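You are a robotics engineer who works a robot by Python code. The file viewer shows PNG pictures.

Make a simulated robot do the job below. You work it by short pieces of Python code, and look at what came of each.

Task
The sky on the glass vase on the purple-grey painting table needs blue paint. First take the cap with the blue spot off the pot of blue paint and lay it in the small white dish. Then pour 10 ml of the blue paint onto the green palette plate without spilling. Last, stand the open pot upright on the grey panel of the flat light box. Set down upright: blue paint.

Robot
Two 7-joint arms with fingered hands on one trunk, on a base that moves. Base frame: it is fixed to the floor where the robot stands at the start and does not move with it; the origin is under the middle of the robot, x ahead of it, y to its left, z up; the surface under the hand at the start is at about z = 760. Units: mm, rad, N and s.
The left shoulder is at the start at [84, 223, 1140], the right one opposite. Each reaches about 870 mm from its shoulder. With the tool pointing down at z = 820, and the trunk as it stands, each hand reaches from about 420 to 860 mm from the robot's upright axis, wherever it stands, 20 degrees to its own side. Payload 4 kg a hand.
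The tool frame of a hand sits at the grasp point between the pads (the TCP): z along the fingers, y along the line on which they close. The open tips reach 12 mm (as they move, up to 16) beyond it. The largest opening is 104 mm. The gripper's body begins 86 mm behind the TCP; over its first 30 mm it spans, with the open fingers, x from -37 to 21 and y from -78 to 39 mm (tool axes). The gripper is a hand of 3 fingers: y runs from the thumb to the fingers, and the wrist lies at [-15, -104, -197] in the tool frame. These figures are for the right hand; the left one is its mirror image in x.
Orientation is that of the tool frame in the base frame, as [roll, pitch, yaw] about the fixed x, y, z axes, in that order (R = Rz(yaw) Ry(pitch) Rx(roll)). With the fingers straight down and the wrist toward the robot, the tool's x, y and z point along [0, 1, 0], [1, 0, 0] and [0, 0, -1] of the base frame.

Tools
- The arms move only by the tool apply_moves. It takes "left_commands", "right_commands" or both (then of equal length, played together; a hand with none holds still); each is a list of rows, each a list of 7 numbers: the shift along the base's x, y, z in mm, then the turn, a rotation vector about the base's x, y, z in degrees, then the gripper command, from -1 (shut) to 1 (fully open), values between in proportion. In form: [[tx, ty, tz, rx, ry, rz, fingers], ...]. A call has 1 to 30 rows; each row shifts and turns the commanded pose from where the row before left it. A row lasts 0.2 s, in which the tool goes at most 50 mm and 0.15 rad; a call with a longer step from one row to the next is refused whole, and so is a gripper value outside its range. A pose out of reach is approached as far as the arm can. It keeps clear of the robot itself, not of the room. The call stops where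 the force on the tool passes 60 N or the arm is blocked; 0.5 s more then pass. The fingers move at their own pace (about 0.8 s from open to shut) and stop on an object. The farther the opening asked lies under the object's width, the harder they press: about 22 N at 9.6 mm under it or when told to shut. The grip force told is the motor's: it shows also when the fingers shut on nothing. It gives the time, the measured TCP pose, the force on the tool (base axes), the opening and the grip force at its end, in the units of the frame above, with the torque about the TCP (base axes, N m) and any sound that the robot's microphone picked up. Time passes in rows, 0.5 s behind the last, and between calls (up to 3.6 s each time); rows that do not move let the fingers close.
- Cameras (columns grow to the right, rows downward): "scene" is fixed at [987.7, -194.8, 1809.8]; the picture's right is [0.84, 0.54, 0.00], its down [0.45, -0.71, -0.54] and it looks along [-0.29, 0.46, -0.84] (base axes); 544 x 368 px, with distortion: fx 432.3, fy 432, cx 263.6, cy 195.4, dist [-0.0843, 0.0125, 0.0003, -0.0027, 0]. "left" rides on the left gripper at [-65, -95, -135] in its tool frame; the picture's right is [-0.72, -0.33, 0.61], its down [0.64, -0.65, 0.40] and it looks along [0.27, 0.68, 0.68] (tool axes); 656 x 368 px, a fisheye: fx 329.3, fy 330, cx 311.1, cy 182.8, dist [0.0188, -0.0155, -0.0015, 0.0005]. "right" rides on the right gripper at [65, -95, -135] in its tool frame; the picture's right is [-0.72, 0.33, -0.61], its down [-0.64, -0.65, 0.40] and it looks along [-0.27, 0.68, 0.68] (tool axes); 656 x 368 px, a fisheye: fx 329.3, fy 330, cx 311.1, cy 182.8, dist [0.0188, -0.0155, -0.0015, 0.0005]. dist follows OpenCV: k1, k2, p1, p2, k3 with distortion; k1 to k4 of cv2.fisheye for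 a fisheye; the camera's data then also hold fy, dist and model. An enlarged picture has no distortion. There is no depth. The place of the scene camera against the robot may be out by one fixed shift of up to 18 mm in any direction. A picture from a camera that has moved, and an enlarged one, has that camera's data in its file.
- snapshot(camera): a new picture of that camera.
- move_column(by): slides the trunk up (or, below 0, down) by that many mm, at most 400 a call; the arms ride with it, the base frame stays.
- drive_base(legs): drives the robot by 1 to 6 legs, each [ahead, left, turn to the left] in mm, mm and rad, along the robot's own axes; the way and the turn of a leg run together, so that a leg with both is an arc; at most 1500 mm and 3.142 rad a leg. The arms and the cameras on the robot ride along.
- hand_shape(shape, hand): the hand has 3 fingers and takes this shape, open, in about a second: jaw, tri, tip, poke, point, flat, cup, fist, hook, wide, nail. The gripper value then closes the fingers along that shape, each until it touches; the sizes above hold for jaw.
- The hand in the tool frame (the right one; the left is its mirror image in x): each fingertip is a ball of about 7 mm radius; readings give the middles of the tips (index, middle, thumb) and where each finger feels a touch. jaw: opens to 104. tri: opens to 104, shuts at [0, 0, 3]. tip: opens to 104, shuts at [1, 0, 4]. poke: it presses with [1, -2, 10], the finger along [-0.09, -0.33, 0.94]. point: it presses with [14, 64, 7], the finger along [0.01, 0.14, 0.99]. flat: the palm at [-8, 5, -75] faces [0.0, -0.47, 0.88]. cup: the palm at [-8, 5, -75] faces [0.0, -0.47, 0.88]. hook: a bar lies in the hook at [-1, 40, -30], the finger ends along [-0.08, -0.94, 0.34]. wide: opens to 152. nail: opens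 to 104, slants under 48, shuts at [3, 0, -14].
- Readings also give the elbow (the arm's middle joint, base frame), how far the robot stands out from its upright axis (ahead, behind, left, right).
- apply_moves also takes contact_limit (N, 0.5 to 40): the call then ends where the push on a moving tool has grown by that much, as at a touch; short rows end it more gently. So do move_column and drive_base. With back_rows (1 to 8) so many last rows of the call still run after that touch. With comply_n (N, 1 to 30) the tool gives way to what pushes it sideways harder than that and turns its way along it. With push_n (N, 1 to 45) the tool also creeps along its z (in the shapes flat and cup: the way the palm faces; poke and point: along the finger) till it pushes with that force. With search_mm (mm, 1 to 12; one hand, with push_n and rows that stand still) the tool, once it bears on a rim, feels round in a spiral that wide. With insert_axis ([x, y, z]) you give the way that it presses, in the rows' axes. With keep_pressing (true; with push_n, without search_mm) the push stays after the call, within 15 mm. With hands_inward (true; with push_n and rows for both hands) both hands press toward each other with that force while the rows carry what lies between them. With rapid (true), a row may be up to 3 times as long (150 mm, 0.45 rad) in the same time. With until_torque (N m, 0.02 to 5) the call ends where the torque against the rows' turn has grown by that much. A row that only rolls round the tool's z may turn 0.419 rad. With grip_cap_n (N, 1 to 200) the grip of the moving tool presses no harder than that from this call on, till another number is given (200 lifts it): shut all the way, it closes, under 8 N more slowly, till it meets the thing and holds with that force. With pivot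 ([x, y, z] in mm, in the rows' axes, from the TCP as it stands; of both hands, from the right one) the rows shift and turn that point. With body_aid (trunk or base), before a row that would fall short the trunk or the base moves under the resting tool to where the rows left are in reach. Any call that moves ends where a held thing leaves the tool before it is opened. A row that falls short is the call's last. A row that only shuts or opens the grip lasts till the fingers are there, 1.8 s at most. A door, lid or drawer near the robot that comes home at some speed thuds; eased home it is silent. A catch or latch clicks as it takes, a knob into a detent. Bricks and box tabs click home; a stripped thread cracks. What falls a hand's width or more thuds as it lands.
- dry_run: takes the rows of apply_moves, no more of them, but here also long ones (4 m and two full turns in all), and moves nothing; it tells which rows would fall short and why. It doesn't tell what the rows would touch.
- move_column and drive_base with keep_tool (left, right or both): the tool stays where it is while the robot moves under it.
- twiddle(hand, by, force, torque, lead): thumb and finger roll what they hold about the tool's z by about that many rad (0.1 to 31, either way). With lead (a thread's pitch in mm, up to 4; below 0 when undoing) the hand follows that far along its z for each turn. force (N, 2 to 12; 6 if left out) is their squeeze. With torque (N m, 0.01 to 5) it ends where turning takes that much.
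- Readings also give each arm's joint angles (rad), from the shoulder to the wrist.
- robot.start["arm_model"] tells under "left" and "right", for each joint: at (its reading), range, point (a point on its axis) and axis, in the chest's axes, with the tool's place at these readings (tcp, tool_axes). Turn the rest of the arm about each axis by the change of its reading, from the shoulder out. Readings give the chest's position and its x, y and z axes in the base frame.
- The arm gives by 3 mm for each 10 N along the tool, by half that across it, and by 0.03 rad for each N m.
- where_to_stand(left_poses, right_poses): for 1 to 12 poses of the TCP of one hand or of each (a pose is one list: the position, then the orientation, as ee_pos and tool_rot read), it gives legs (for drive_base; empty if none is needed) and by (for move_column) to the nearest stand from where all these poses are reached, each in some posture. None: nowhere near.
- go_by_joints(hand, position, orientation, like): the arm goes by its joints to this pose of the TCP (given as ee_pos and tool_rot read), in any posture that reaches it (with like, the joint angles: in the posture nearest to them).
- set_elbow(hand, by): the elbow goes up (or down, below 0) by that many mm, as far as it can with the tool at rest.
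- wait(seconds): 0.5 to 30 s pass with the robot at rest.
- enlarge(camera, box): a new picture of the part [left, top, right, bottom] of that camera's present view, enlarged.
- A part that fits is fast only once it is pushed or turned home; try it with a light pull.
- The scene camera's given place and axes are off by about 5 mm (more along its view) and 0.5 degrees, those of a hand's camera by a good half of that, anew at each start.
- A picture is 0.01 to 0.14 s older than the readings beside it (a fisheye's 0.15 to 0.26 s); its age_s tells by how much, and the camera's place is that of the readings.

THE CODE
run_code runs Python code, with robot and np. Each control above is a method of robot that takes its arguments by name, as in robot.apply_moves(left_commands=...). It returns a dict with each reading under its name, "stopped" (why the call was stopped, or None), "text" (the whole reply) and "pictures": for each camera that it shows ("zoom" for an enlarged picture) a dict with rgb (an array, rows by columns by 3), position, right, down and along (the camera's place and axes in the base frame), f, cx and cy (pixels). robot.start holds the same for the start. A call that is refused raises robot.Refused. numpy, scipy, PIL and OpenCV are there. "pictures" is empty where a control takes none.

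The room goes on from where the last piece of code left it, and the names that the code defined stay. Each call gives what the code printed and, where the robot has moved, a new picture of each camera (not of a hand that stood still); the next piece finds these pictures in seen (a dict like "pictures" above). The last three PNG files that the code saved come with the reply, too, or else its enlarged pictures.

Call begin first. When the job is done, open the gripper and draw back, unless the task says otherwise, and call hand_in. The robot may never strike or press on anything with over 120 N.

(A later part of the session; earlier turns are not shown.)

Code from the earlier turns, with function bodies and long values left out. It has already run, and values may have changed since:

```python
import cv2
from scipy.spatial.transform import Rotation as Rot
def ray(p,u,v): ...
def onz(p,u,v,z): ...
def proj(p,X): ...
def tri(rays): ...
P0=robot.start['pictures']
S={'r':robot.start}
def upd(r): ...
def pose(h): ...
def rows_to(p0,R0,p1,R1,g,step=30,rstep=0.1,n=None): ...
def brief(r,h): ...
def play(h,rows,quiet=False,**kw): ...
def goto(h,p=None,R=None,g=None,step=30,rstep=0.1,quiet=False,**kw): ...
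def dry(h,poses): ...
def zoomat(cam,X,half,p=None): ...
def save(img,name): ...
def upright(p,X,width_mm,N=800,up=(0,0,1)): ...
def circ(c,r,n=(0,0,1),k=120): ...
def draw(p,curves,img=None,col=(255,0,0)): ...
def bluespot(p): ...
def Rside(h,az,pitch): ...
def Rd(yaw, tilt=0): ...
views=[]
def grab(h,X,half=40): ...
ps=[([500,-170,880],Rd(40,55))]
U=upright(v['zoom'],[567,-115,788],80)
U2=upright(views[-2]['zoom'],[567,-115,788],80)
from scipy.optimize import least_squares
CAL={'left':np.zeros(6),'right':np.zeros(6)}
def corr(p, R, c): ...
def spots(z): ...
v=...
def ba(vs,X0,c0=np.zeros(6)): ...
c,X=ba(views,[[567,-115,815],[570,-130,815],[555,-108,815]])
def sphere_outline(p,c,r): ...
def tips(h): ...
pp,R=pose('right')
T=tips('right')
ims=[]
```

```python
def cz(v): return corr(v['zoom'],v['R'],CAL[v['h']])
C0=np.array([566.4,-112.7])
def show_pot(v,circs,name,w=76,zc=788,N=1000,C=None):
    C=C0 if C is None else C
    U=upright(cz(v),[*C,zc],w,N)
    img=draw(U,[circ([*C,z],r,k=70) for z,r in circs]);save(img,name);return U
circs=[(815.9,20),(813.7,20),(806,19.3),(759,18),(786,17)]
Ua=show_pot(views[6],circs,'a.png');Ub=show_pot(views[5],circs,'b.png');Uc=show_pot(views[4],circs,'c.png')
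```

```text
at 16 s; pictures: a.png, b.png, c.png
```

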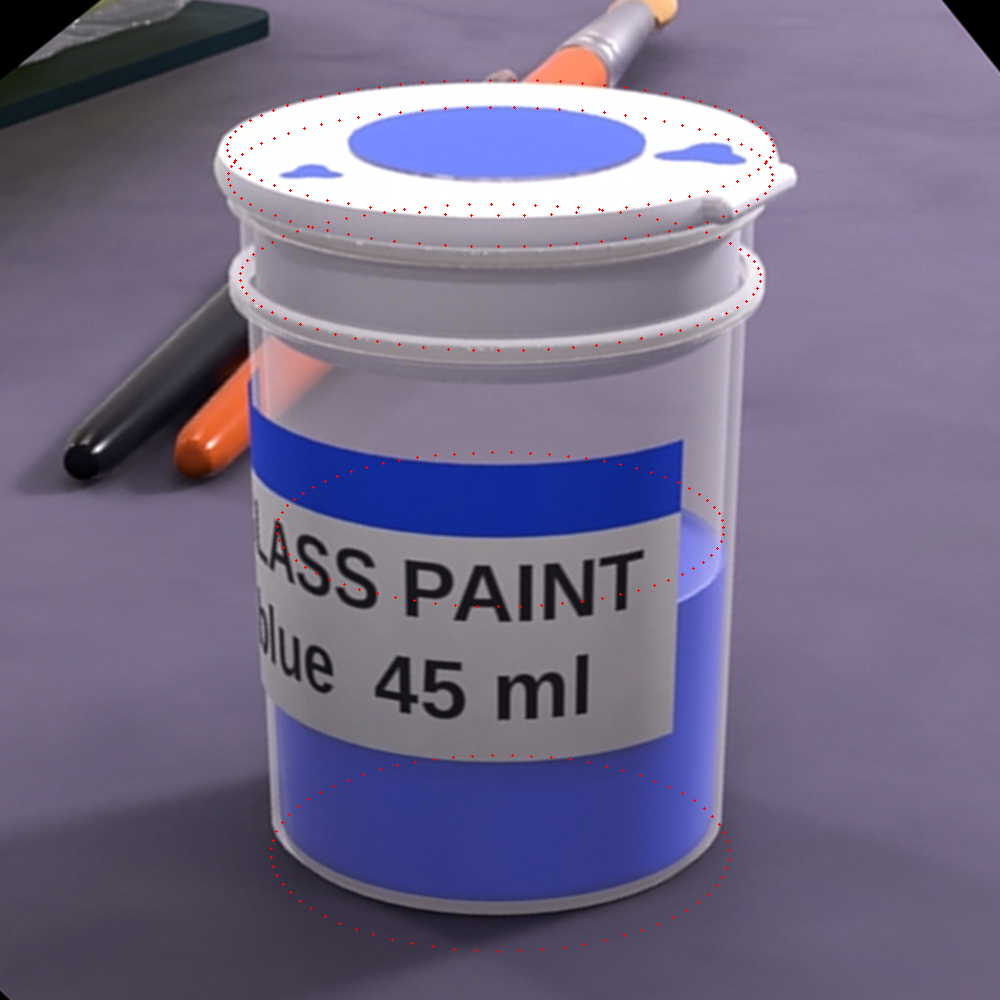

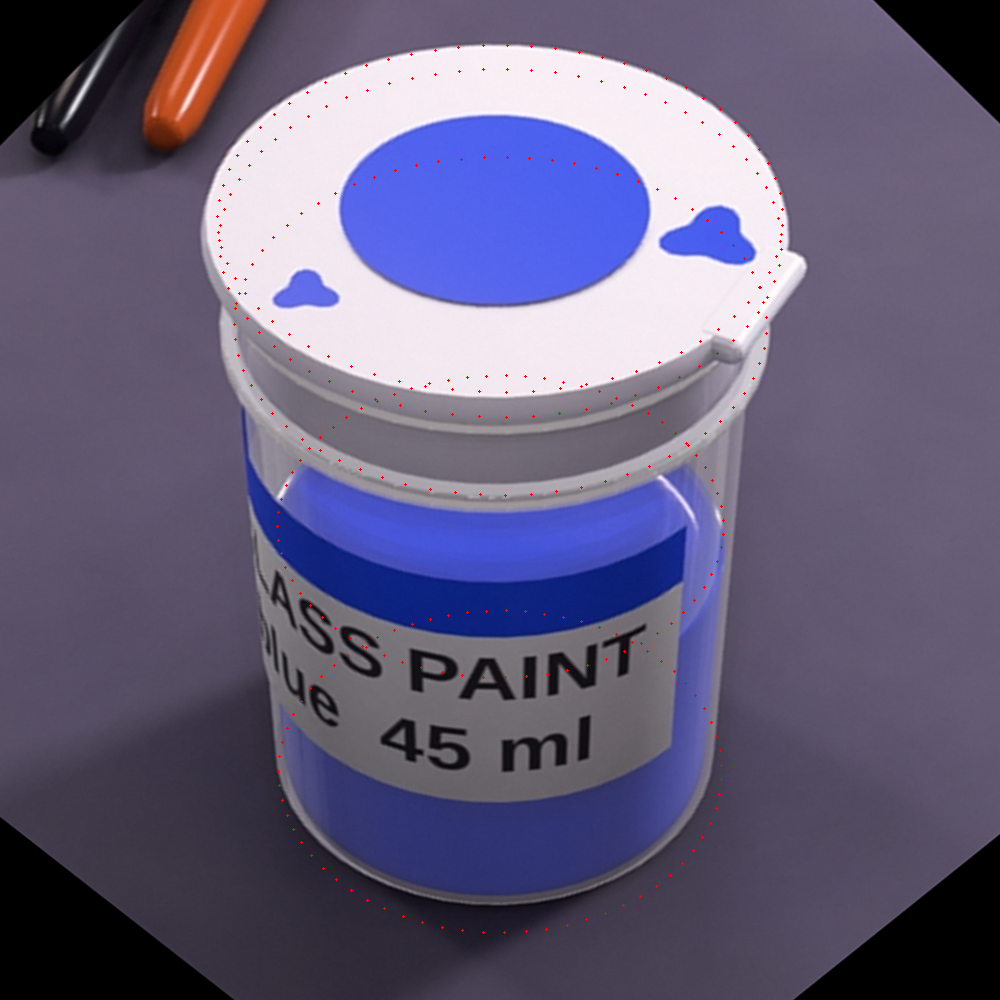

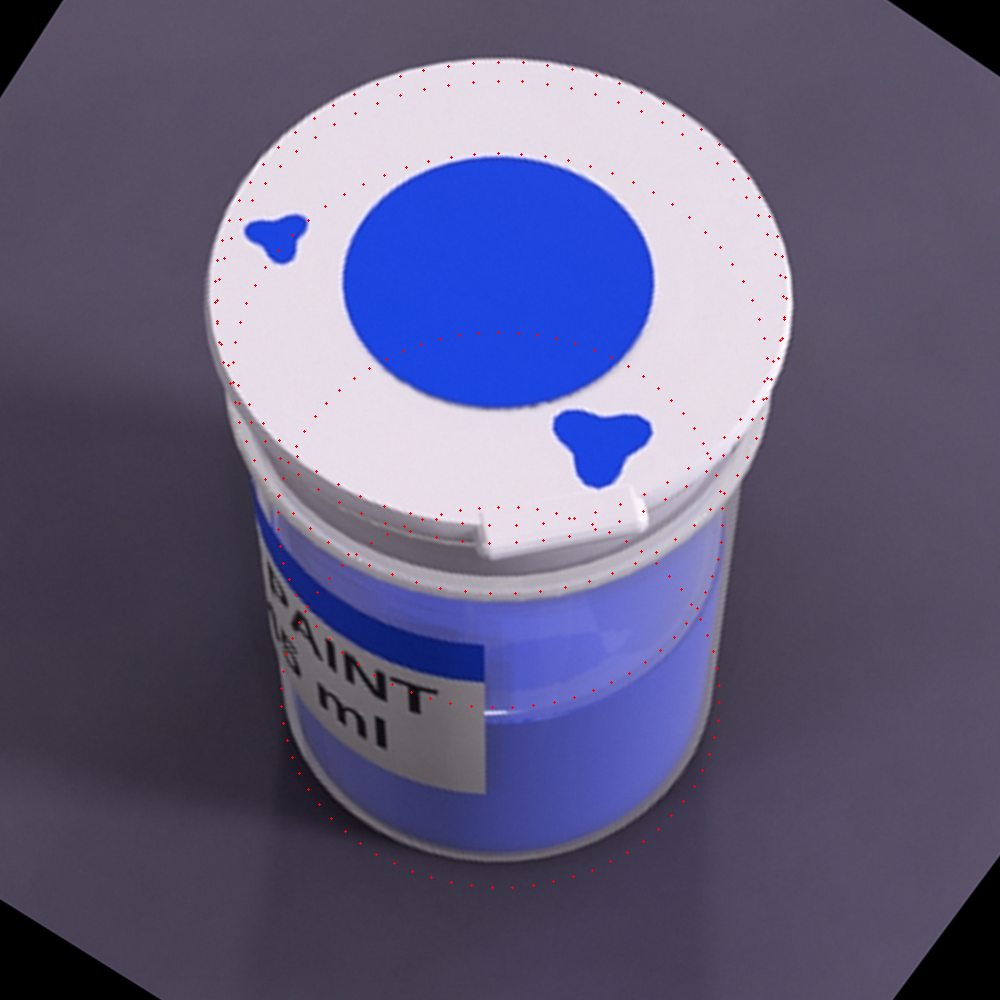

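```python
goto('right',[520,-160,920])
goto('right',[566.4,-112.7,890],Rd(45))
goto('right',[566.4,-112.7,850],Rd(45),g=-1)
r=play('right',[[0,0,0,0,0,0,-1]]*4)
goto('right',[566.4,-112.7,836],Rd(45),step=5)
print(S['r']['right_fingertips'])
r=play('right',[[0,0,-1,0,0,0,-1]]*16,contact_limit=2)
print(r['text'])
print(tips('right'))
Zt=zoomat('right',[566,-113,815],55)
```

```text
right t 16.7 pos [522.0, -158.6, 920.5] rot [2.182, 0.001, 2.271] F [-1.2, -0.6, 0.5] T [0.01, -0.01, 0.02] open 103.6 gf 0.0 stopped None
right t 19.8 pos [567.2, -112.3, 889.1] rot [-3.138, -0.004, 2.358] F [-0.6, 0.6, 0.7] T [0.03, 0.01, -0.02] open 103.6 gf 0.1 stopped None
right t 20.7 pos [565.1, -113.1, 851.1] rot [3.14, 0.005, 2.361] F [-0.5, -0.1, -0.2] T [0.03, -0.01, 0.01] open 79.8 gf 0.1 stopped None
right t 22.9 pos [564.9, -113.1, 851.0] rot [3.14, 0.005, 2.361] F [-0.5, -0.1, -0.2] T [0.01, 0.04, 0.0] open 14.5 gf 0.0 stopped None
right t 24.4 pos [565.8, -112.8, 836.2] rot [3.14, -0.001, 2.353] F [0.6, 1.1, 0.8] T [0.01, -0.01, 0.0] open 0.0 gf 22.7 stopped None
[[5.7, -1.2, 2.1], [-11.7, 1.0, 2.5], [-2.7, 0.4, -0.3]]
right t 27.5 pos [566.7, -114.0, 824.9] rot [3.138, -0.001, 2.353] F [0.2, -0.8, 1.4] T [0.0, -0.03, -0.03] open 0.0 gf 21.8 stopped stopped in row 13 (right hand): the force on the tool changed by as much as was asked; the commanded pose now lies on the row's line, as far along as the tool got
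t: 27.5
left_ee_pos: [546.2, 255.8, 1042.3]
left_tool_rot: [-3.14, 0.001, 1.572]
left_contact_force: [-0.1, 0.1, 0.6]
left_ft_torque: [0.02, -0.01, 0.01]
left_opening: 103.8
left_gripper_force: 0.0
left_shape: jaw
left_fingertips: [[-6.1, 58.2, 2.5], [11.0, 59.0, 4.0], [0.0, -59.1, 2.3]]
left_joint angles: [0.721, 0.73, -0.01, 2.087, 0.752, -2.011, 0.55]
left_elbow: [299.5, 409.5, 988.8]
right_ee_pos: [566.7, -114.0, 824.9]
right_tool_rot: [3.138, -0.001, 2.353]
right_contact_force: [0.2, -0.8, 1.4]
right_ft_torque: [0.0, -0.03, -0.03]
right_opening: 0.0
right_gripper_force: 21.8
right_shape: jaw
right_fingertips: [[7.0, -0.9, 3.2], [-12.4, 1.4, 3.3], [-2.7, 0.4, -0.3]]
right_joint angles: [0.677, 0.845, -0.714, 1.847, 1.019, -1.087, 0.115]
right_elbow: [278.1, -427.7, 985.6]
right joints allow a turn about the tool's z of: [1.571, -2.967]
trunk travel left (down, up): [-550.0, 390.0]
robot x, y, heading: [-0.8, 0.2, -0.001]
stands out: [623.0, 304.0, 487.0, 506.0]
chest position: [2.4, 0.7, 1134.6]
chest axes: [[1.0, 0.0, -0.0024], [0.0, 1.0, -0.0002], [0.0024, 0.0002, 1.0]]
stopped in row 13 (right hand): the force on the tool changed by as much as was asked; the commanded pose now lies on the row's line, as far along as the tool got
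[[ 561.13 -109.66  821.7 ]
 [ 576.44 -121.8   821.59]
 [ 568.89 -115.63  825.2 ]]
at 28 s; pictures: scene, right, 053_zoom.png
```

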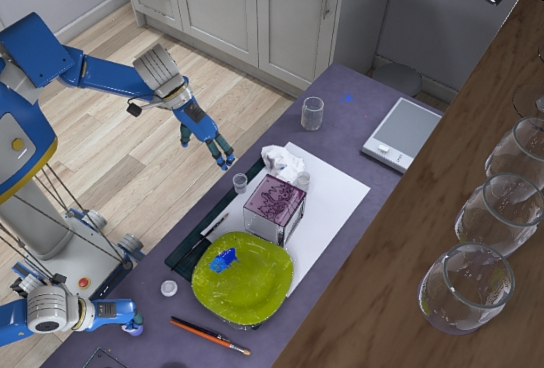

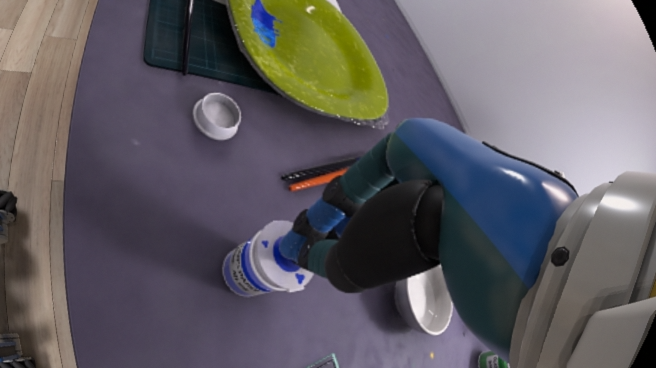

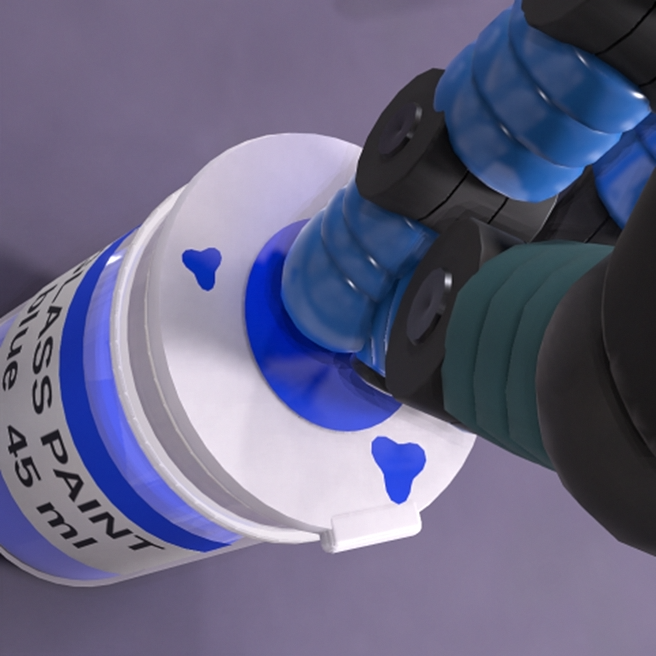

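```python
goto('right',[566.4,-112.7,880],Rd(45))
goto('right',[560,-260,930],Rd(45),g=0.3)
RL=Rside('left',-45,22)
zL=RL.apply([0,0,1]);yL=RL.apply([0,1,0])
PG=np.array([566.4,-112.7,785.])
ps=[([540,20,960],Rd(-30)),([540,-60,920],Rd(-60)),([520,-60,900],Rside('left',-45,50)),([510,-56,860],RL),(PG-70*zL,RL),(PG,RL)]
dry('left',ps)
print(S['r']['right_opening'],S['r']['right_fingertips'])
```

```text
right t 28.3 pos [565.3, -111.8, 879.7] rot [-3.137, -0.003, 2.358] F [0.3, -0.2, 0.3] T [0.01, -0.02, -0.01] open 0.0 gf 22.3 stopped None
right t 30.1 pos [558.4, -259.8, 932.2] rot [-3.139, 0.004, 2.358] F [-0.3, -0.4, -0.7] T [0.03, 0.02, 0.01] open 66.3 gf 0.1 stopped None
every row is in reach
left fingertips at the last pose, as now bent (base frame): [[611.0, -75.0, 792.0], [608.0, -70.0, 775.0], [526.0, -155.0, 786.0]]
66.3 [[6.8, 40.4, 4.5], [-11.6, 40.7, 4.2], [0.1, -42.3, 2.4]]
at 30 s; pictures: scene, right
```

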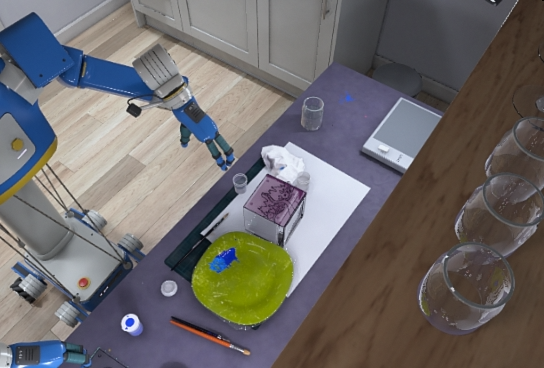

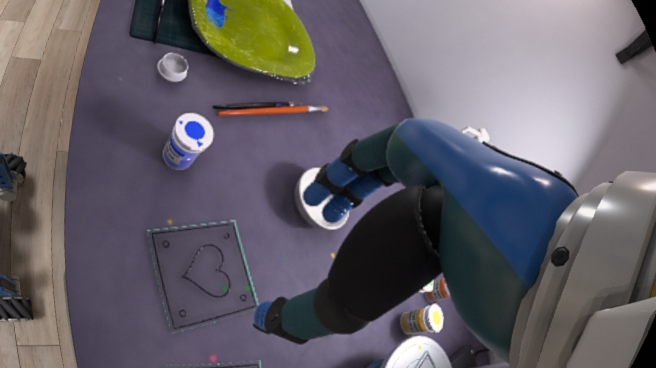

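```python
goto('left',[560,140,960],Rd(-15),g=0.4)
robot.wait(seconds=0.5)
PLa=robot.snapshot(camera='left')['pictures']['left'];RLa=pose('left')[1]
save(cv2.resize(PLa['rgb'],None,fx=2,fy=2,interpolation=cv2.INTER_CUBIC),'pl.png')
lv=[]
for p,R in [([560,-40,930],Rd(-25)),([560,-70,900],Rd(-75)),([530,-70,890],Rside('left',-45,50))]:
    goto('left',p,R)
    robot.wait(seconds=0.5)
    lv.append(grab('left',[567,-113,795],50))
```

```text
left t 32.2 pos [560.0, 141.2, 961.4] rot [-3.139, -0.003, 1.308] F [-0.4, -0.4, -0.8] T [-0.01, 0.0, 0.02] open 70.9 gf 0.0 stopped None
left t 34.7 pos [559.7, -40.5, 931.0] rot [-3.14, 0.003, 1.138] F [0.5, -0.2, -0.1] T [-0.01, 0.01, 0.01] open 71.0 gf 0.0 stopped None
left t 37.3 pos [560.9, -70.7, 899.8] rot [3.134, -0.002, 0.259] F [0.0, -0.3, -0.1] T [-0.02, 0.01, 0.01] open 71.0 gf 0.1 stopped None
left t 42.7 pos [529.2, -71.7, 890.9] rot [-3.141, 0.698, 2.356] F [0.9, -0.5, 0.2] T [0.01, 0.0, 0.0] open 71.0 gf 0.1 stopped None
at 43 s; pictures: scene, left, pl.png
```

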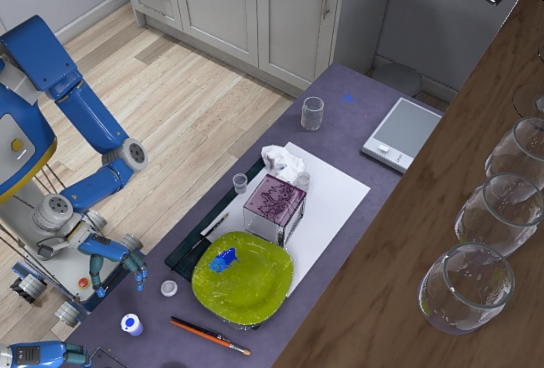

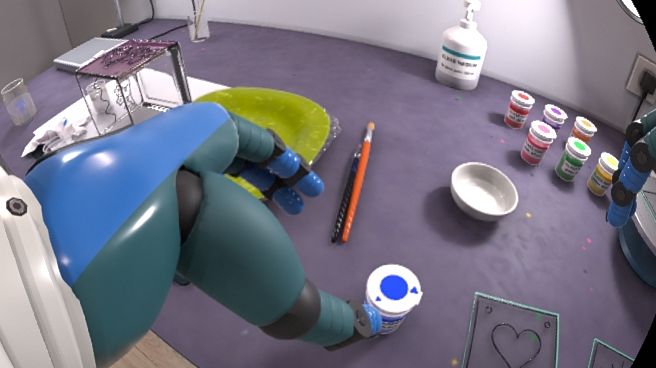

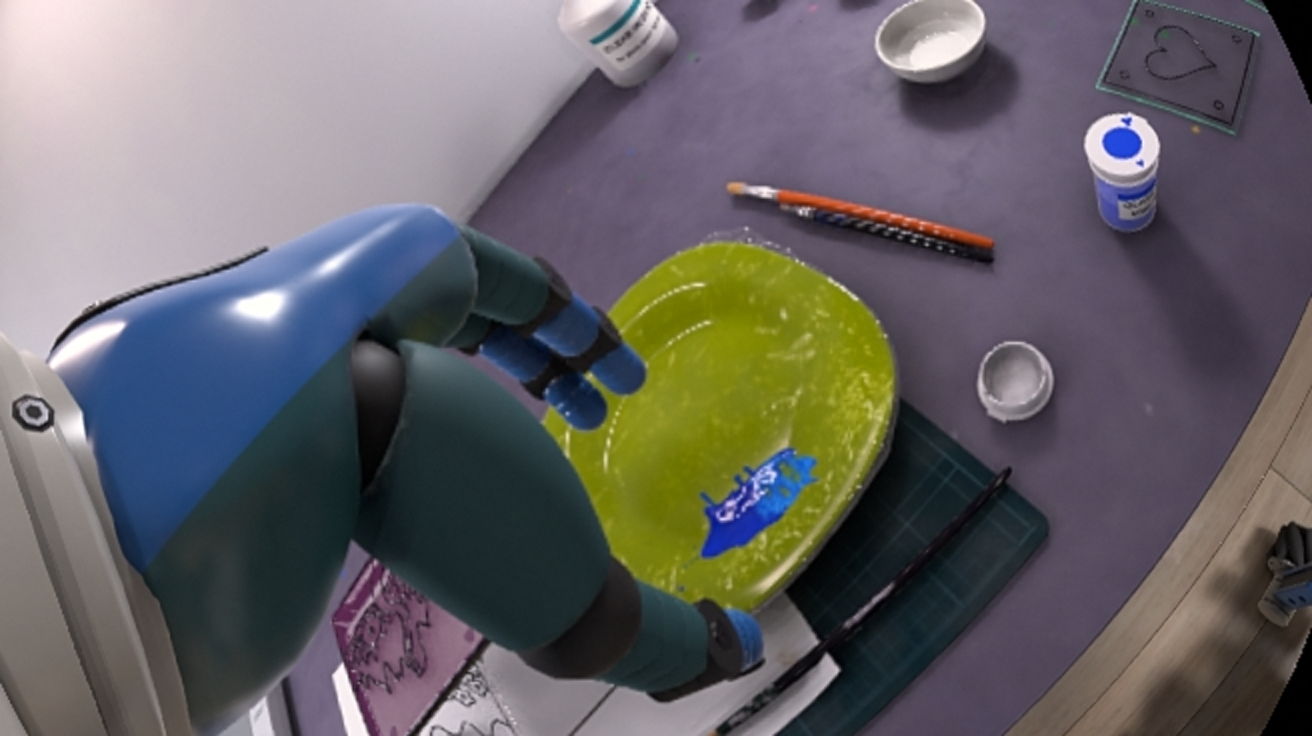

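```python
goto('left',[510,-56,860],RL)
robot.wait(seconds=0.5)
lv.append(grab('left',[567,-113,795],50))
print(S['r']['left_joint angles'],S['r']['left_elbow'],S['r']['chest position'])
for v in lv:
    v['uv']=spots(v['zoom']);print(v['uv'].ravel())
XC=X.copy()
for v in lv:
    print([onz(v['zoom'],*uv,815.9) for uv in v['uv']])
```

```text
left t 44.7 pos [510.3, -54.2, 861.6] rot [3.138, 1.19, 2.351] F [-0.5, -0.8, -0.6] T [0.02, 0.01, 0.0] open 71.0 gf 0.1 stopped None
[0.311, 0.325, -1.018, 2.063, -0.677, -1.286, 2.445] [188.8, 296.4, 844.3] [2.6, -1.6, 1135.2]
[313.03 287.14 344.17 190.12 375.46 373.06]
[296.41 274.48 247.05 181.29 409.76 286.51]
[342.61 255.27 463.17 281.02 252.13 319.79]
[397.84 230.2  326.68 264.24]
[array([ 558.65, -113.62,  815.9 ]), array([ 561.85, -128.76,  815.9 ]), array([ 545.06, -105.68,  815.9 ])]
[array([ 559.56, -108.27,  815.9 ]), array([ 562.7 , -123.69,  815.9 ]), array([ 545.79, -100.55,  815.9 ])]
[array([ 563.73, -116.01,  815.9 ]), array([ 566.98, -131.15,  815.9 ]), array([ 549.97, -107.85,  815.9 ])]
[array([ 565.31, -114.56,  815.9 ]), array([ 551.44, -106.49,  815.9 ])]
at 45 s; pictures: scene, left, 078_zoom.png
```

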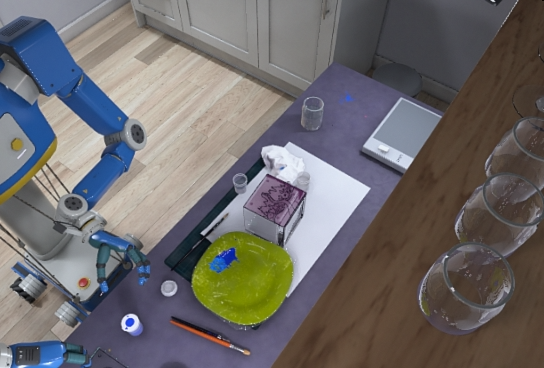

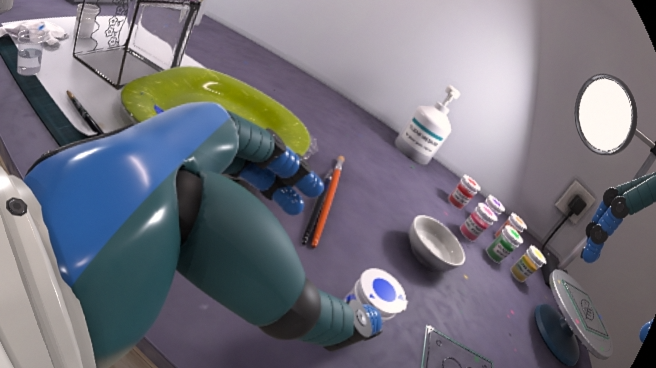

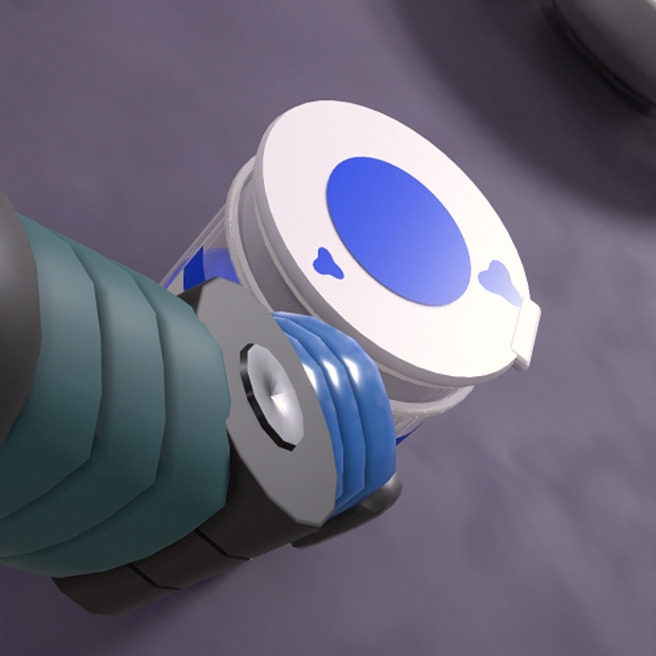

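```python
lv[3]['uv']=np.array([[397.84,230.2],[500,281],[326.68,264.24]])
c,XL=ba(lv,XC)
def ba_fixed(vs,X):
    def res(c):
        o=[c[:3]/3*0.3,c[3:]/0.3*0.3]
        for v in vs:
            q=corr(v['zoom'],v['R'],c);k=len(v['uv'])
            D=np.linalg.norm(X[0]-q['position'])
            o.append(((proj(q,X[:k])-v['uv'])*D/q['f']).ravel())
        return np.concatenate(o)
    s=least_squares(res,np.zeros(6));print(s.x,s.fun[6:].reshape(-1,2).T);return s.x
CAL['left']=ba_fixed(lv,XC)
# plate in orthophotos
def ortho(p,x0,x1,y0,y1,z,s=2.5):
    xs=np.arange(x1,x0,-1/s);ys=np.arange(y1,y0,-1/s)
    Xg,Yg=np.meshgrid(xs,ys,indexing='ij')
    uv=proj(p,np.stack([Xg.ravel(),Yg.ravel(),np.full(Xg.size,z)],1)).reshape(*Xg.shape,2).astype(np.float32)
    img=cv2.remap(np.ascontiguousarray(p['rgb']),uv[...,0],uv[...,1],cv2.INTER_CUBIC)
    for x in range(int(np.ceil(x0/50)*50),int(x1),50):
        for y in range(int(np.ceil(y0/50)*50),int(y1),50):
            q=(int((y1-y)*s),int((x1-x)*s));cv2.circle(img,q,2,(255,0,0),-1)
            if x%100==0 and y%100==0: cv2.putText(img,f'{x},{y}',q,0,0.4,(255,255,0),1)
    return img
R0L=Rot.from_euler('xyz',robot.start['left_tool_rot']);R0R=Rot.from_euler('xyz',robot.start['right_tool_rot'])
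qL0=corr(P0['left'],R0L,CAL['left']);qR0=corr(P0['right'],R0R,CAL['right'])
save(np.hstack([ortho(q,540,900,-40,320,785,1.6) for q in (qL0,qR0,P0['scene'])]),'o.png')
```

```text
cal [ 3.47  4.06  3.66 -0.21  0.17 -0.21] 
X [[ 564.62 -111.17  813.96]
 [ 567.58 -126.07  814.5 ]
 [ 550.84 -103.26  814.29]] 
res [[-0.11 -0.08 -0.02  0.13  0.17  0.08 -0.38 -0.36 -0.33  0.26  0.36  0.3 ]
 [ 0.02  0.03  0.06 -0.13 -0.02 -0.02 -0.72 -0.74 -0.69  0.74  0.77  0.7 ]]
[-1.2   4.53  3.24 -0.77 -0.11 -2.49] [[-0.01  0.97 -0.57 -2.38 -1.6  -2.69  0.62  0.82  0.2   1.56  1.43  1.3 ]
 [ 0.49  0.48  1.02 -0.57 -0.8   0.23 -1.15 -0.23 -1.61  0.49  1.35  0.14]]
at 45 s; pictures: o.png
```

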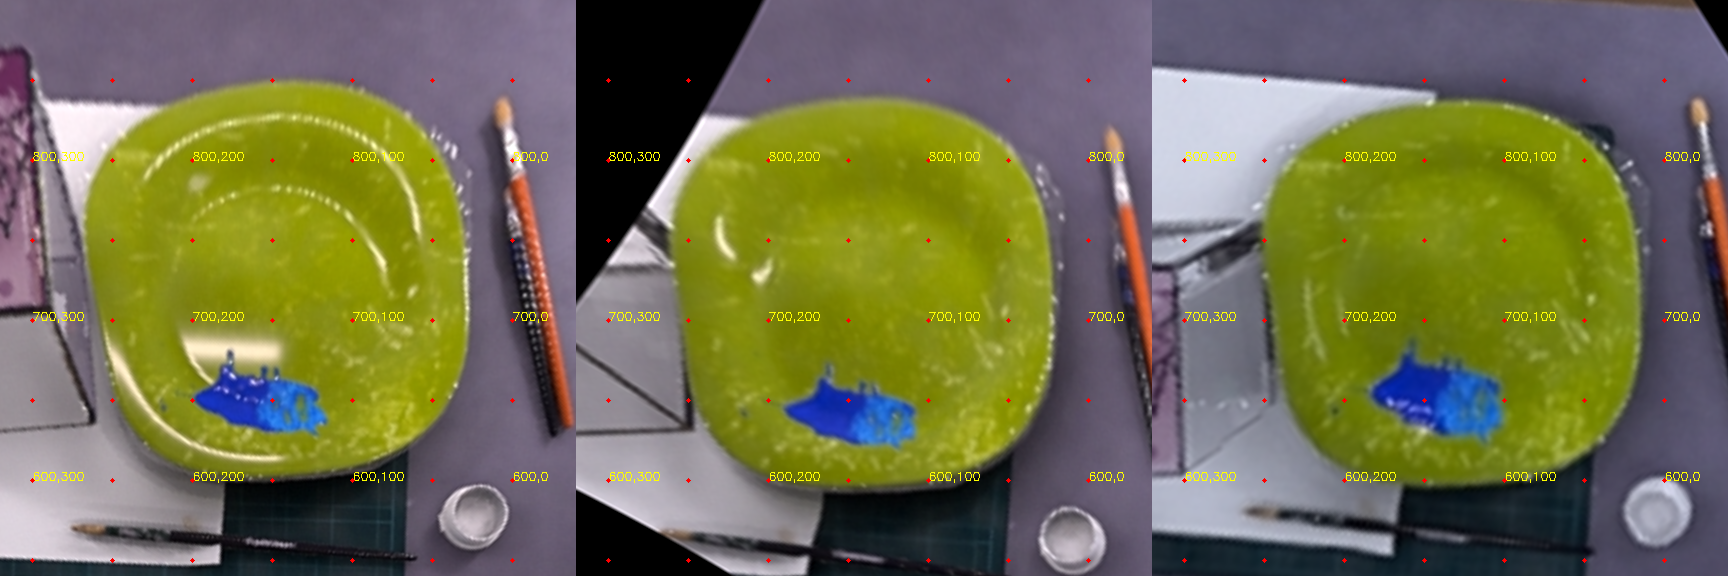

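```python
CAL['left']=c
for az in (-20,-45,-70):
    print('az',az)
    dry('left',[([700,150,880],Rside('left',az,22)),([700,150,830],Rside('left',az,60)),([700,150,820],Rside('left',az,90)),([700,150,820],Rside('left',az,112))])
print(robot.where_to_stand(left_poses=[[870,820,805]+list(Rside('left',a,22).as_euler('xyz')) for a in (0,)])['text'])
PG=np.array([564.6,-111.2,784.5])
goto('left',PG-45*zL+[0,0,10],RL,step=15)
robot.wait(seconds=0.5)
```

```text
az -20
left hand would fall short: row 4 (row 4: the arm is stretched; short by 2.0 mm and 0.14 rad; no clear posture reaches the last pose from here; it does with the base 100.0 mm ahead and 0.0 to the left; it does with the tool turned by [-0.175, -0.489, 0.0] rad about the base axes; with body_aid the robot looks for a place from which the rows are in reach)
left fingertips at the last pose, as now bent (base frame): [[719.0, 189.0, 813.0], [703.0, 194.0, 819.0], [684.0, 108.0, 816.0]]
az -45
every row is in reach
left fingertips at the last pose, as now bent (base frame): [[734.0, 177.0, 813.0], [722.0, 188.0, 819.0], [668.0, 119.0, 816.0]]
az -70
every row is in reach
left fingertips at the last pose, as now bent (base frame): [[742.0, 160.0, 813.0], [736.0, 175.0, 819.0], [658.0, 135.0, 816.0]]
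legs: [[225.0, 225.0, 0.0]]
by: -100.0
left t 46.7 pos [535.3, -83.1, 809.7] rot [-3.139, 1.191, 2.361] F [0.5, 0.7, -1.1] T [0.0, 0.0, -0.04] open 71.0 gf 0.1 stopped None
at 47 s; pictures: scene, left
```

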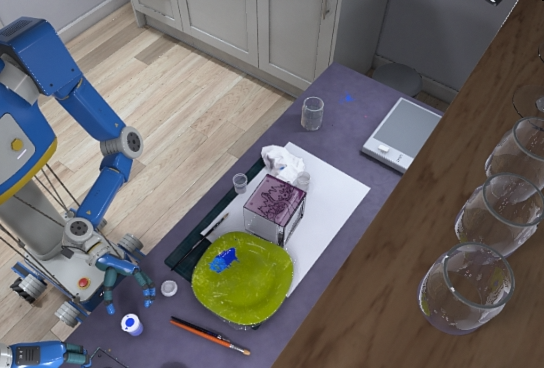

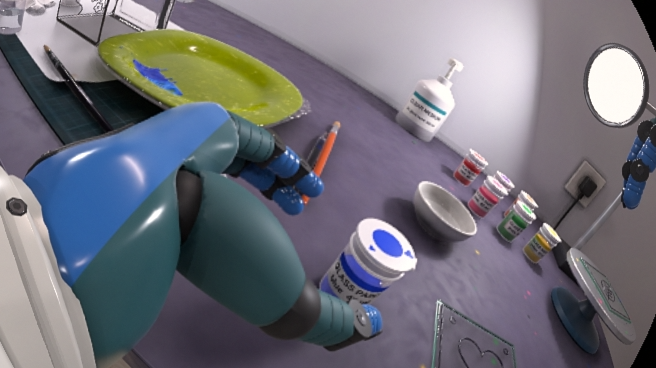

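```python
hL=np.array([np.cos(np.radians(-45)),np.sin(np.radians(-45)),0])
PG=np.array([564.6,-111.2,785.0])+1.5*hL
goto('left',PG-15*zL+[0,0,2],RL,step=8,contact_limit=4)
goto('left',PG,RL,step=4,contact_limit=4)
r=upd(robot.wait(seconds=0.5));brief(r,'left');print(tips('left'))
za=zoomat('left',[565,-112,790],70)
zb=zoomat('right',[565,-112,790],60)
```

```text
left t 48.8 pos [555.0, -103.9, 793.3] rot [3.139, 1.18, 2.353] F [0.7, 0.5, 0.1] T [0.0, 0.02, 0.01] open 71.0 gf 0.1 stopped None
left t 50.1 pos [566.7, -111.6, 784.6] rot [3.139, 1.187, 2.351] F [0.0, -0.2, -0.3] T [0.0, 0.01, -0.01] open 71.0 gf 0.1 stopped None
left t 50.6 pos [566.7, -111.4, 784.7] rot [3.139, 1.187, 2.351] F [-0.1, 0.3, -0.2] T [-0.01, -0.01, -0.03] open 71.0 gf 0.2 stopped None
[[ 602.36  -84.16  789.29]
 [ 597.02  -81.04  773.69]
 [ 537.86 -144.23  783.14]]
at 51 s; pictures: scene, left, 091_zoom.png, 093_zoom.png
```

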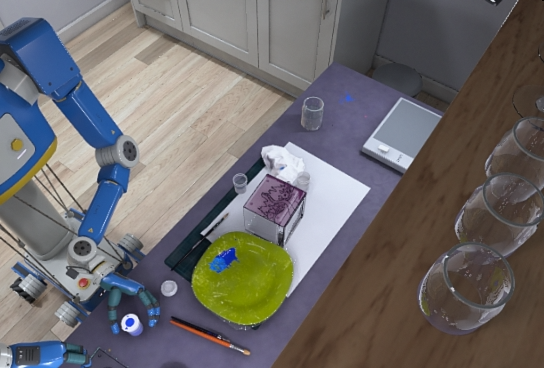

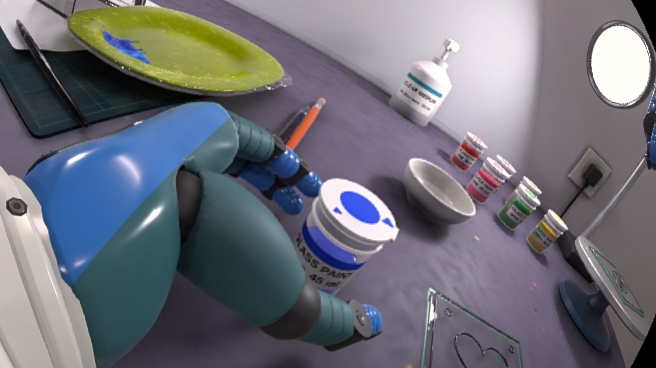

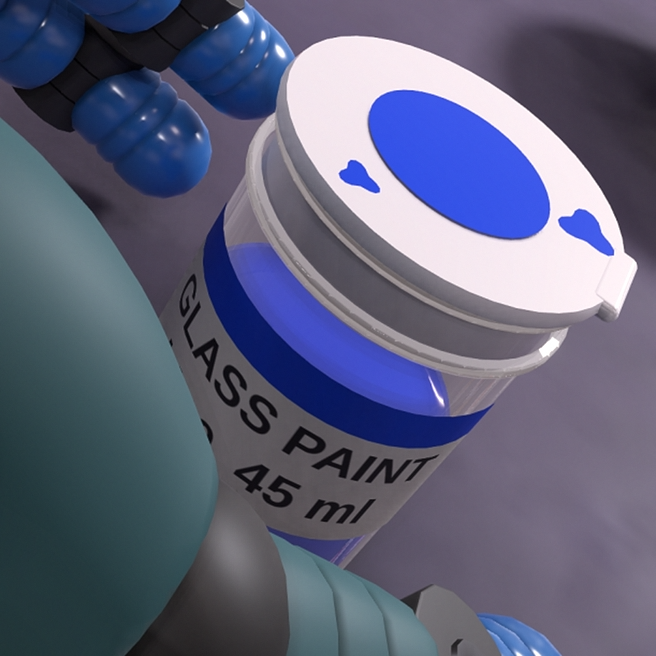

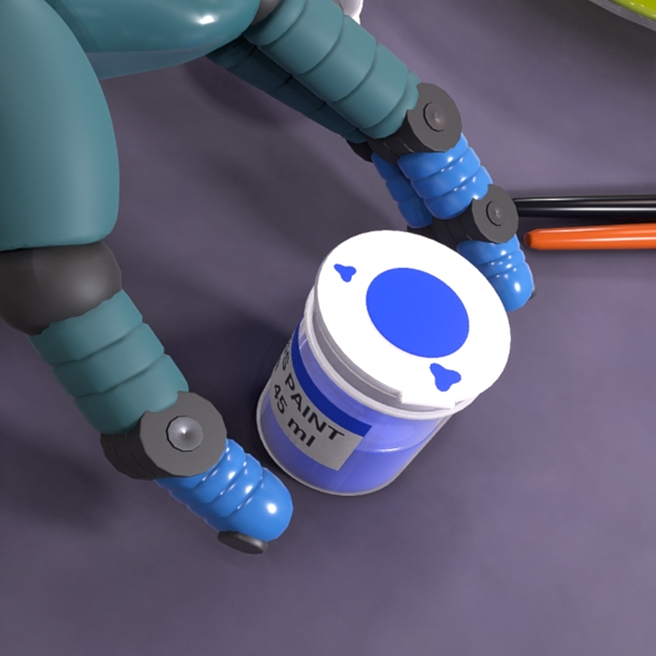

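```python
r=play('left',[[0,0,0,0,0,0,-0.1]]*3);print(r['left_fingertips'])
r=play('left',[[0,0,0,0,0,0,-1]]*4,grip_cap_n=5)
r=upd(robot.wait(seconds=1));print(r['text'])
za=zoomat('left',[565,-112,790],70)
zb=zoomat('right',[565,-112,790],50)
print(onz(corr(za,pose('left')[1],CAL['left']),*spots(za)[0],814),onz(corr(zb,pose('right')[1],CAL['right']),*spots(zb)[0],815.9))
```

```text
left t 52.0 pos [566.7, -111.3, 784.6] rot [3.139, 1.187, 2.351] F [0.5, -0.1, -0.8] T [-0.01, 0.01, 0.03] open 48.0 gf 0.0 stopped None
[[-5.8, 30.2, 3.8], [10.9, 31.8, 4.3], [-0.1, -32.4, 2.9]]
left t 53.6 pos [566.7, -111.3, 784.6] rot [3.139, 1.187, 2.351] F [0.4, -0.4, 0.1] T [0.01, -0.01, -0.01] open 33.1 gf 5.3 stopped None
t: 54.6
left_ee_pos: [566.7, -111.3, 784.6]
left_tool_rot: [3.139, 1.187, 2.351]
left_contact_force: [0.2, 0.1, -1.0]
left_mean force: [0.42, -0.14, -0.01]
left_ft_torque: [0.01, -0.02, -0.02]
left_opening: 33.2
left_gripper_force: 5.3
left_shape: jaw
left_fingertips: [[-5.7, 20.3, 2.4], [10.7, 20.3, 4.1], [-0.2, -24.8, 2.5]]
left_touch: [[-5.1, 16.3, 3.0], [11.0, 15.5, 3.3], [0.7, -19.1, 2.5]]
left_joint angles: [0.394, 0.148, -1.026, 1.606, -0.773, -1.093, 2.639]
left_elbow: [209.0, 234.8, 844.2]
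right_ee_pos: [559.1, -261.6, 932.3]
right_tool_rot: [-3.139, 0.004, 2.358]
right_contact_force: [0.1, 0.0, -0.3]
right_mean force: [0.31, 0.03, 0.12]
right_ft_torque: [0.01, 0.02, 0.02]
right_opening: 66.3
right_gripper_force: 0.0
right_shape: jaw
right_fingertips: [[6.8, 40.4, 4.5], [-11.6, 40.7, 4.2], [0.1, -42.3, 2.4]]
right_joint angles: [0.607, 1.19, -0.415, 1.866, 1.461, -1.187, -0.169]
right_elbow: [224.7, -501.4, 1057.7]
trunk travel left (down, up): [-550.0, 390.0]
robot x, y, heading: [-0.8, 0.2, -0.001]
stands out: [624.0, 305.0, 303.0, 580.0]
chest position: [3.0, -2.1, 1134.0]
chest axes: [[1.0, 0.0, -0.0022], [0.0, 1.0, 0.0016], [0.0022, -0.0016, 1.0]]
[ 565.04 -112.08  814.  ] [ 565.65 -112.48  815.9 ]
at 55 s; pictures: scene, left, 099_zoom.png, 101_zoom.png
```

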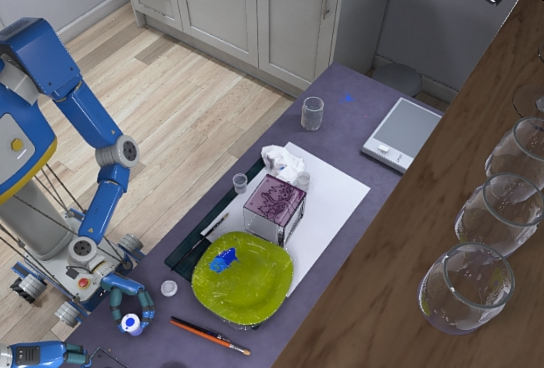

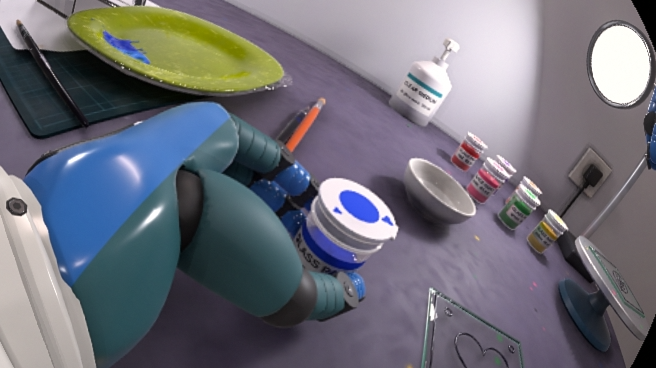

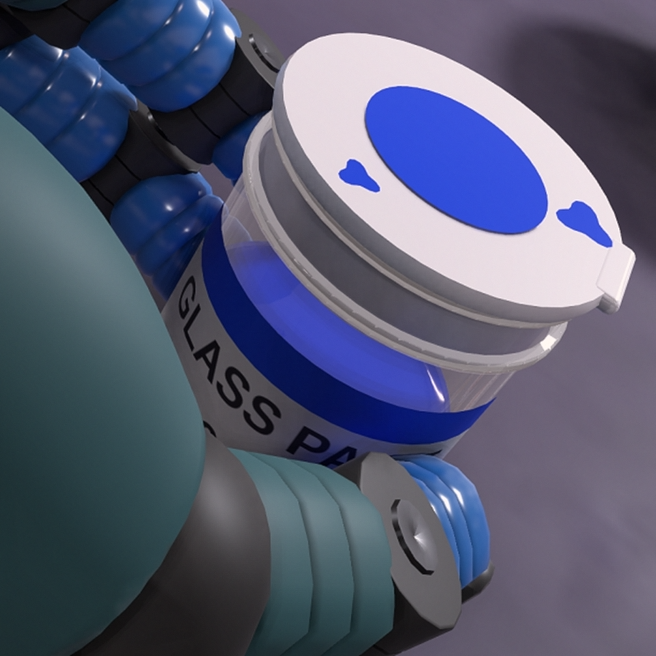

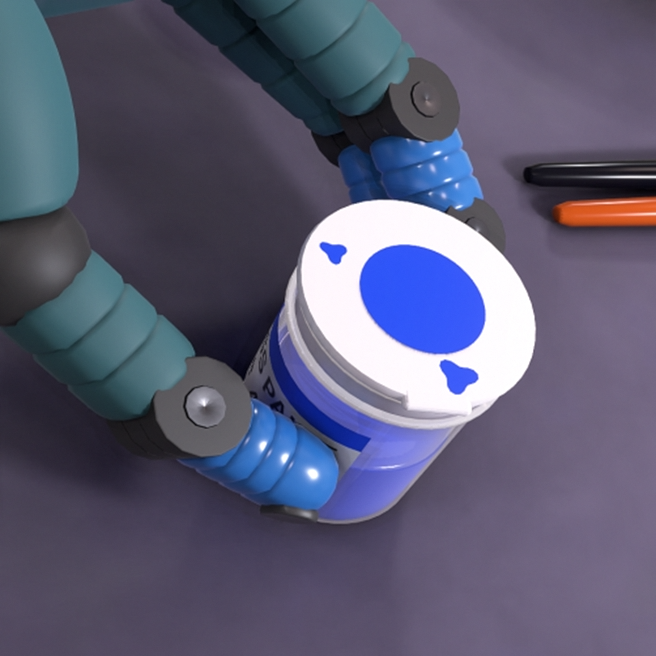

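```python
r=play('left',[[0,0,0,0,0,0,-1]]*3,grip_cap_n=200)
print(r['left_fingertips'],r.get('left_touch'))
RC=Rd(45)
goto('right',[566,-113,900],RC,g=0.1)
goto('right',[566,-113,850],RC,step=15)
r=upd(robot.wait(seconds=0.5));brief(r,'right');brief(r,'left')
zb=zoomat('right',[565,-112,805],50)
cp=onz(corr(zb,pose('right')[1],CAL['right']),*spots(zb)[0],815.9);print(cp)
print(r['right_fingertips'])
```

```text
left t 55.4 pos [566.8, -111.3, 784.5] rot [3.139, 1.187, 2.351] F [0.3, 0.9, -0.5] T [0.03, 0.04, -0.02] open 29.1 gf 22.1 stopped None
[[-7.3, 20.2, 2.9], [10.7, 20.3, 4.1], [0.0, -23.2, 3.4]] [[-6.8, 16.8, 3.6], [11.0, 16.3, 3.5], [-0.1, -19.0, 2.8]]
right t 57.1 pos [568.3, -112.0, 899.7] rot [3.139, 0.004, 2.356] F [0.0, -0.2, 0.0] T [0.05, 0.01, 0.0] open 56.6 gf 0.1 stopped None
right t 58.9 pos [564.9, -111.3, 848.8] rot [3.137, -0.006, 2.351] F [-0.1, -1.4, -0.5] T [-0.01, -0.02, 0.0] open 56.6 gf 0.0 stopped None
right t 59.4 pos [564.8, -111.1, 848.9] rot [3.137, -0.006, 2.351] F [-0.4, -1.1, -1.1] T [0.0, 0.0, 0.02] open 56.6 gf 0.0 stopped None
left t 59.4 pos [566.8, -111.3, 784.6] rot [3.139, 1.187, 2.351] F [0.1, 1.0, -0.4] T [0.03, -0.02, 0.01] open 28.3 gf 21.4 stopped None
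[ 567.75 -111.53  815.9 ]
[[6.7, 36.0, 3.7], [-11.0, 35.1, 3.8], [0.1, -36.6, 2.9]]
at 59 s; pictures: scene, right, left, 108_zoom.png
```

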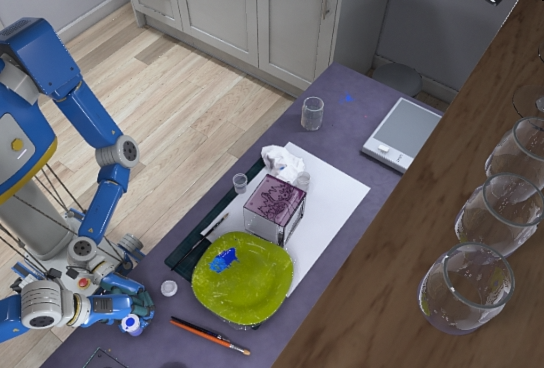

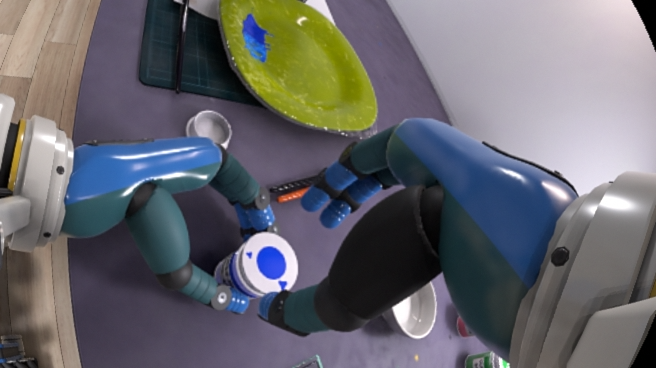

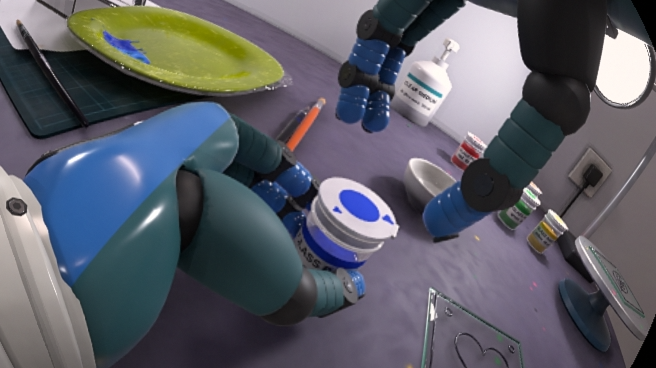

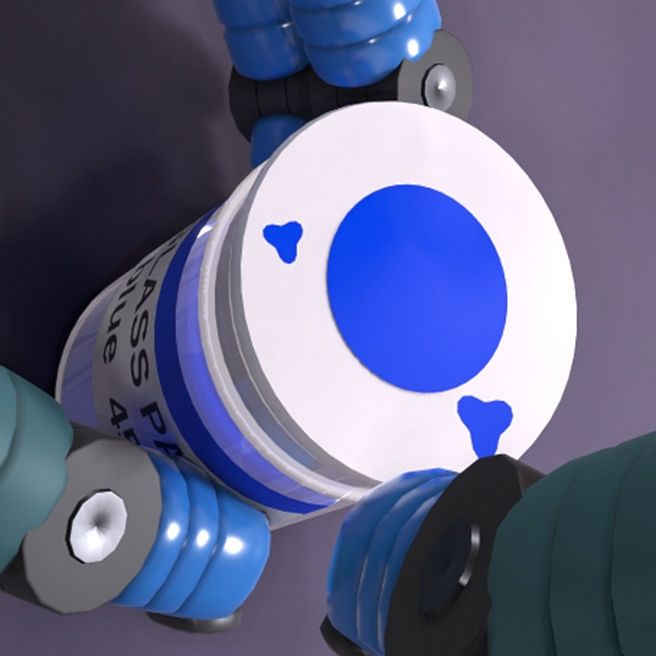

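```python
goto('right',[566.5,-111.2,828],RC,step=6,contact_limit=4)
goto('right',[566.5,-111.2,816],RC,step=3,contact_limit=4)
r=upd(robot.wait(seconds=0.5));brief(r,'right');brief(r,'left')
print(tips('right'))
za=zoomat('left',[565,-112,810],75)
zb=zoomat('right',[565,-112,810],70)
cp=onz(corr(zb,pose('right')[1],CAL['right']),*spots(zb)[0],815.9);print(cp)
```

```text
right t 60.8 pos [567.9, -112.2, 829.0] rot [-3.137, -0.005, 2.358] F [-0.3, 1.3, 0.0] T [-0.01, 0.01, 0.01] open 56.6 gf 0.1 stopped None
right t 62.1 pos [564.6, -111.2, 815.8] rot [3.138, 0.003, 2.358] F [-0.2, 0.0, -0.4] T [-0.04, -0.01, -0.03] open 56.6 gf 0.0 stopped None
right t 62.6 pos [564.7, -111.3, 816.0] rot [3.136, 0.003, 2.358] F [0.1, 0.1, -0.3] T [0.01, 0.02, 0.03] open 56.6 gf 0.0 stopped None
left t 62.6 pos [566.6, -111.4, 785.0] rot [3.139, 1.187, 2.351] F [-0.2, -0.2, 1.4] T [0.03, -0.04, 0.0] open 27.8 gf 21.9 stopped None
[[ 585.39  -81.06  812.48]
 [ 597.29  -94.19  812.43]
 [ 538.81 -137.15  812.9 ]]
[ 565.98 -113.28  815.9 ]
at 63 s; pictures: scene, right, 114_zoom.png, 116_zoom.png
```

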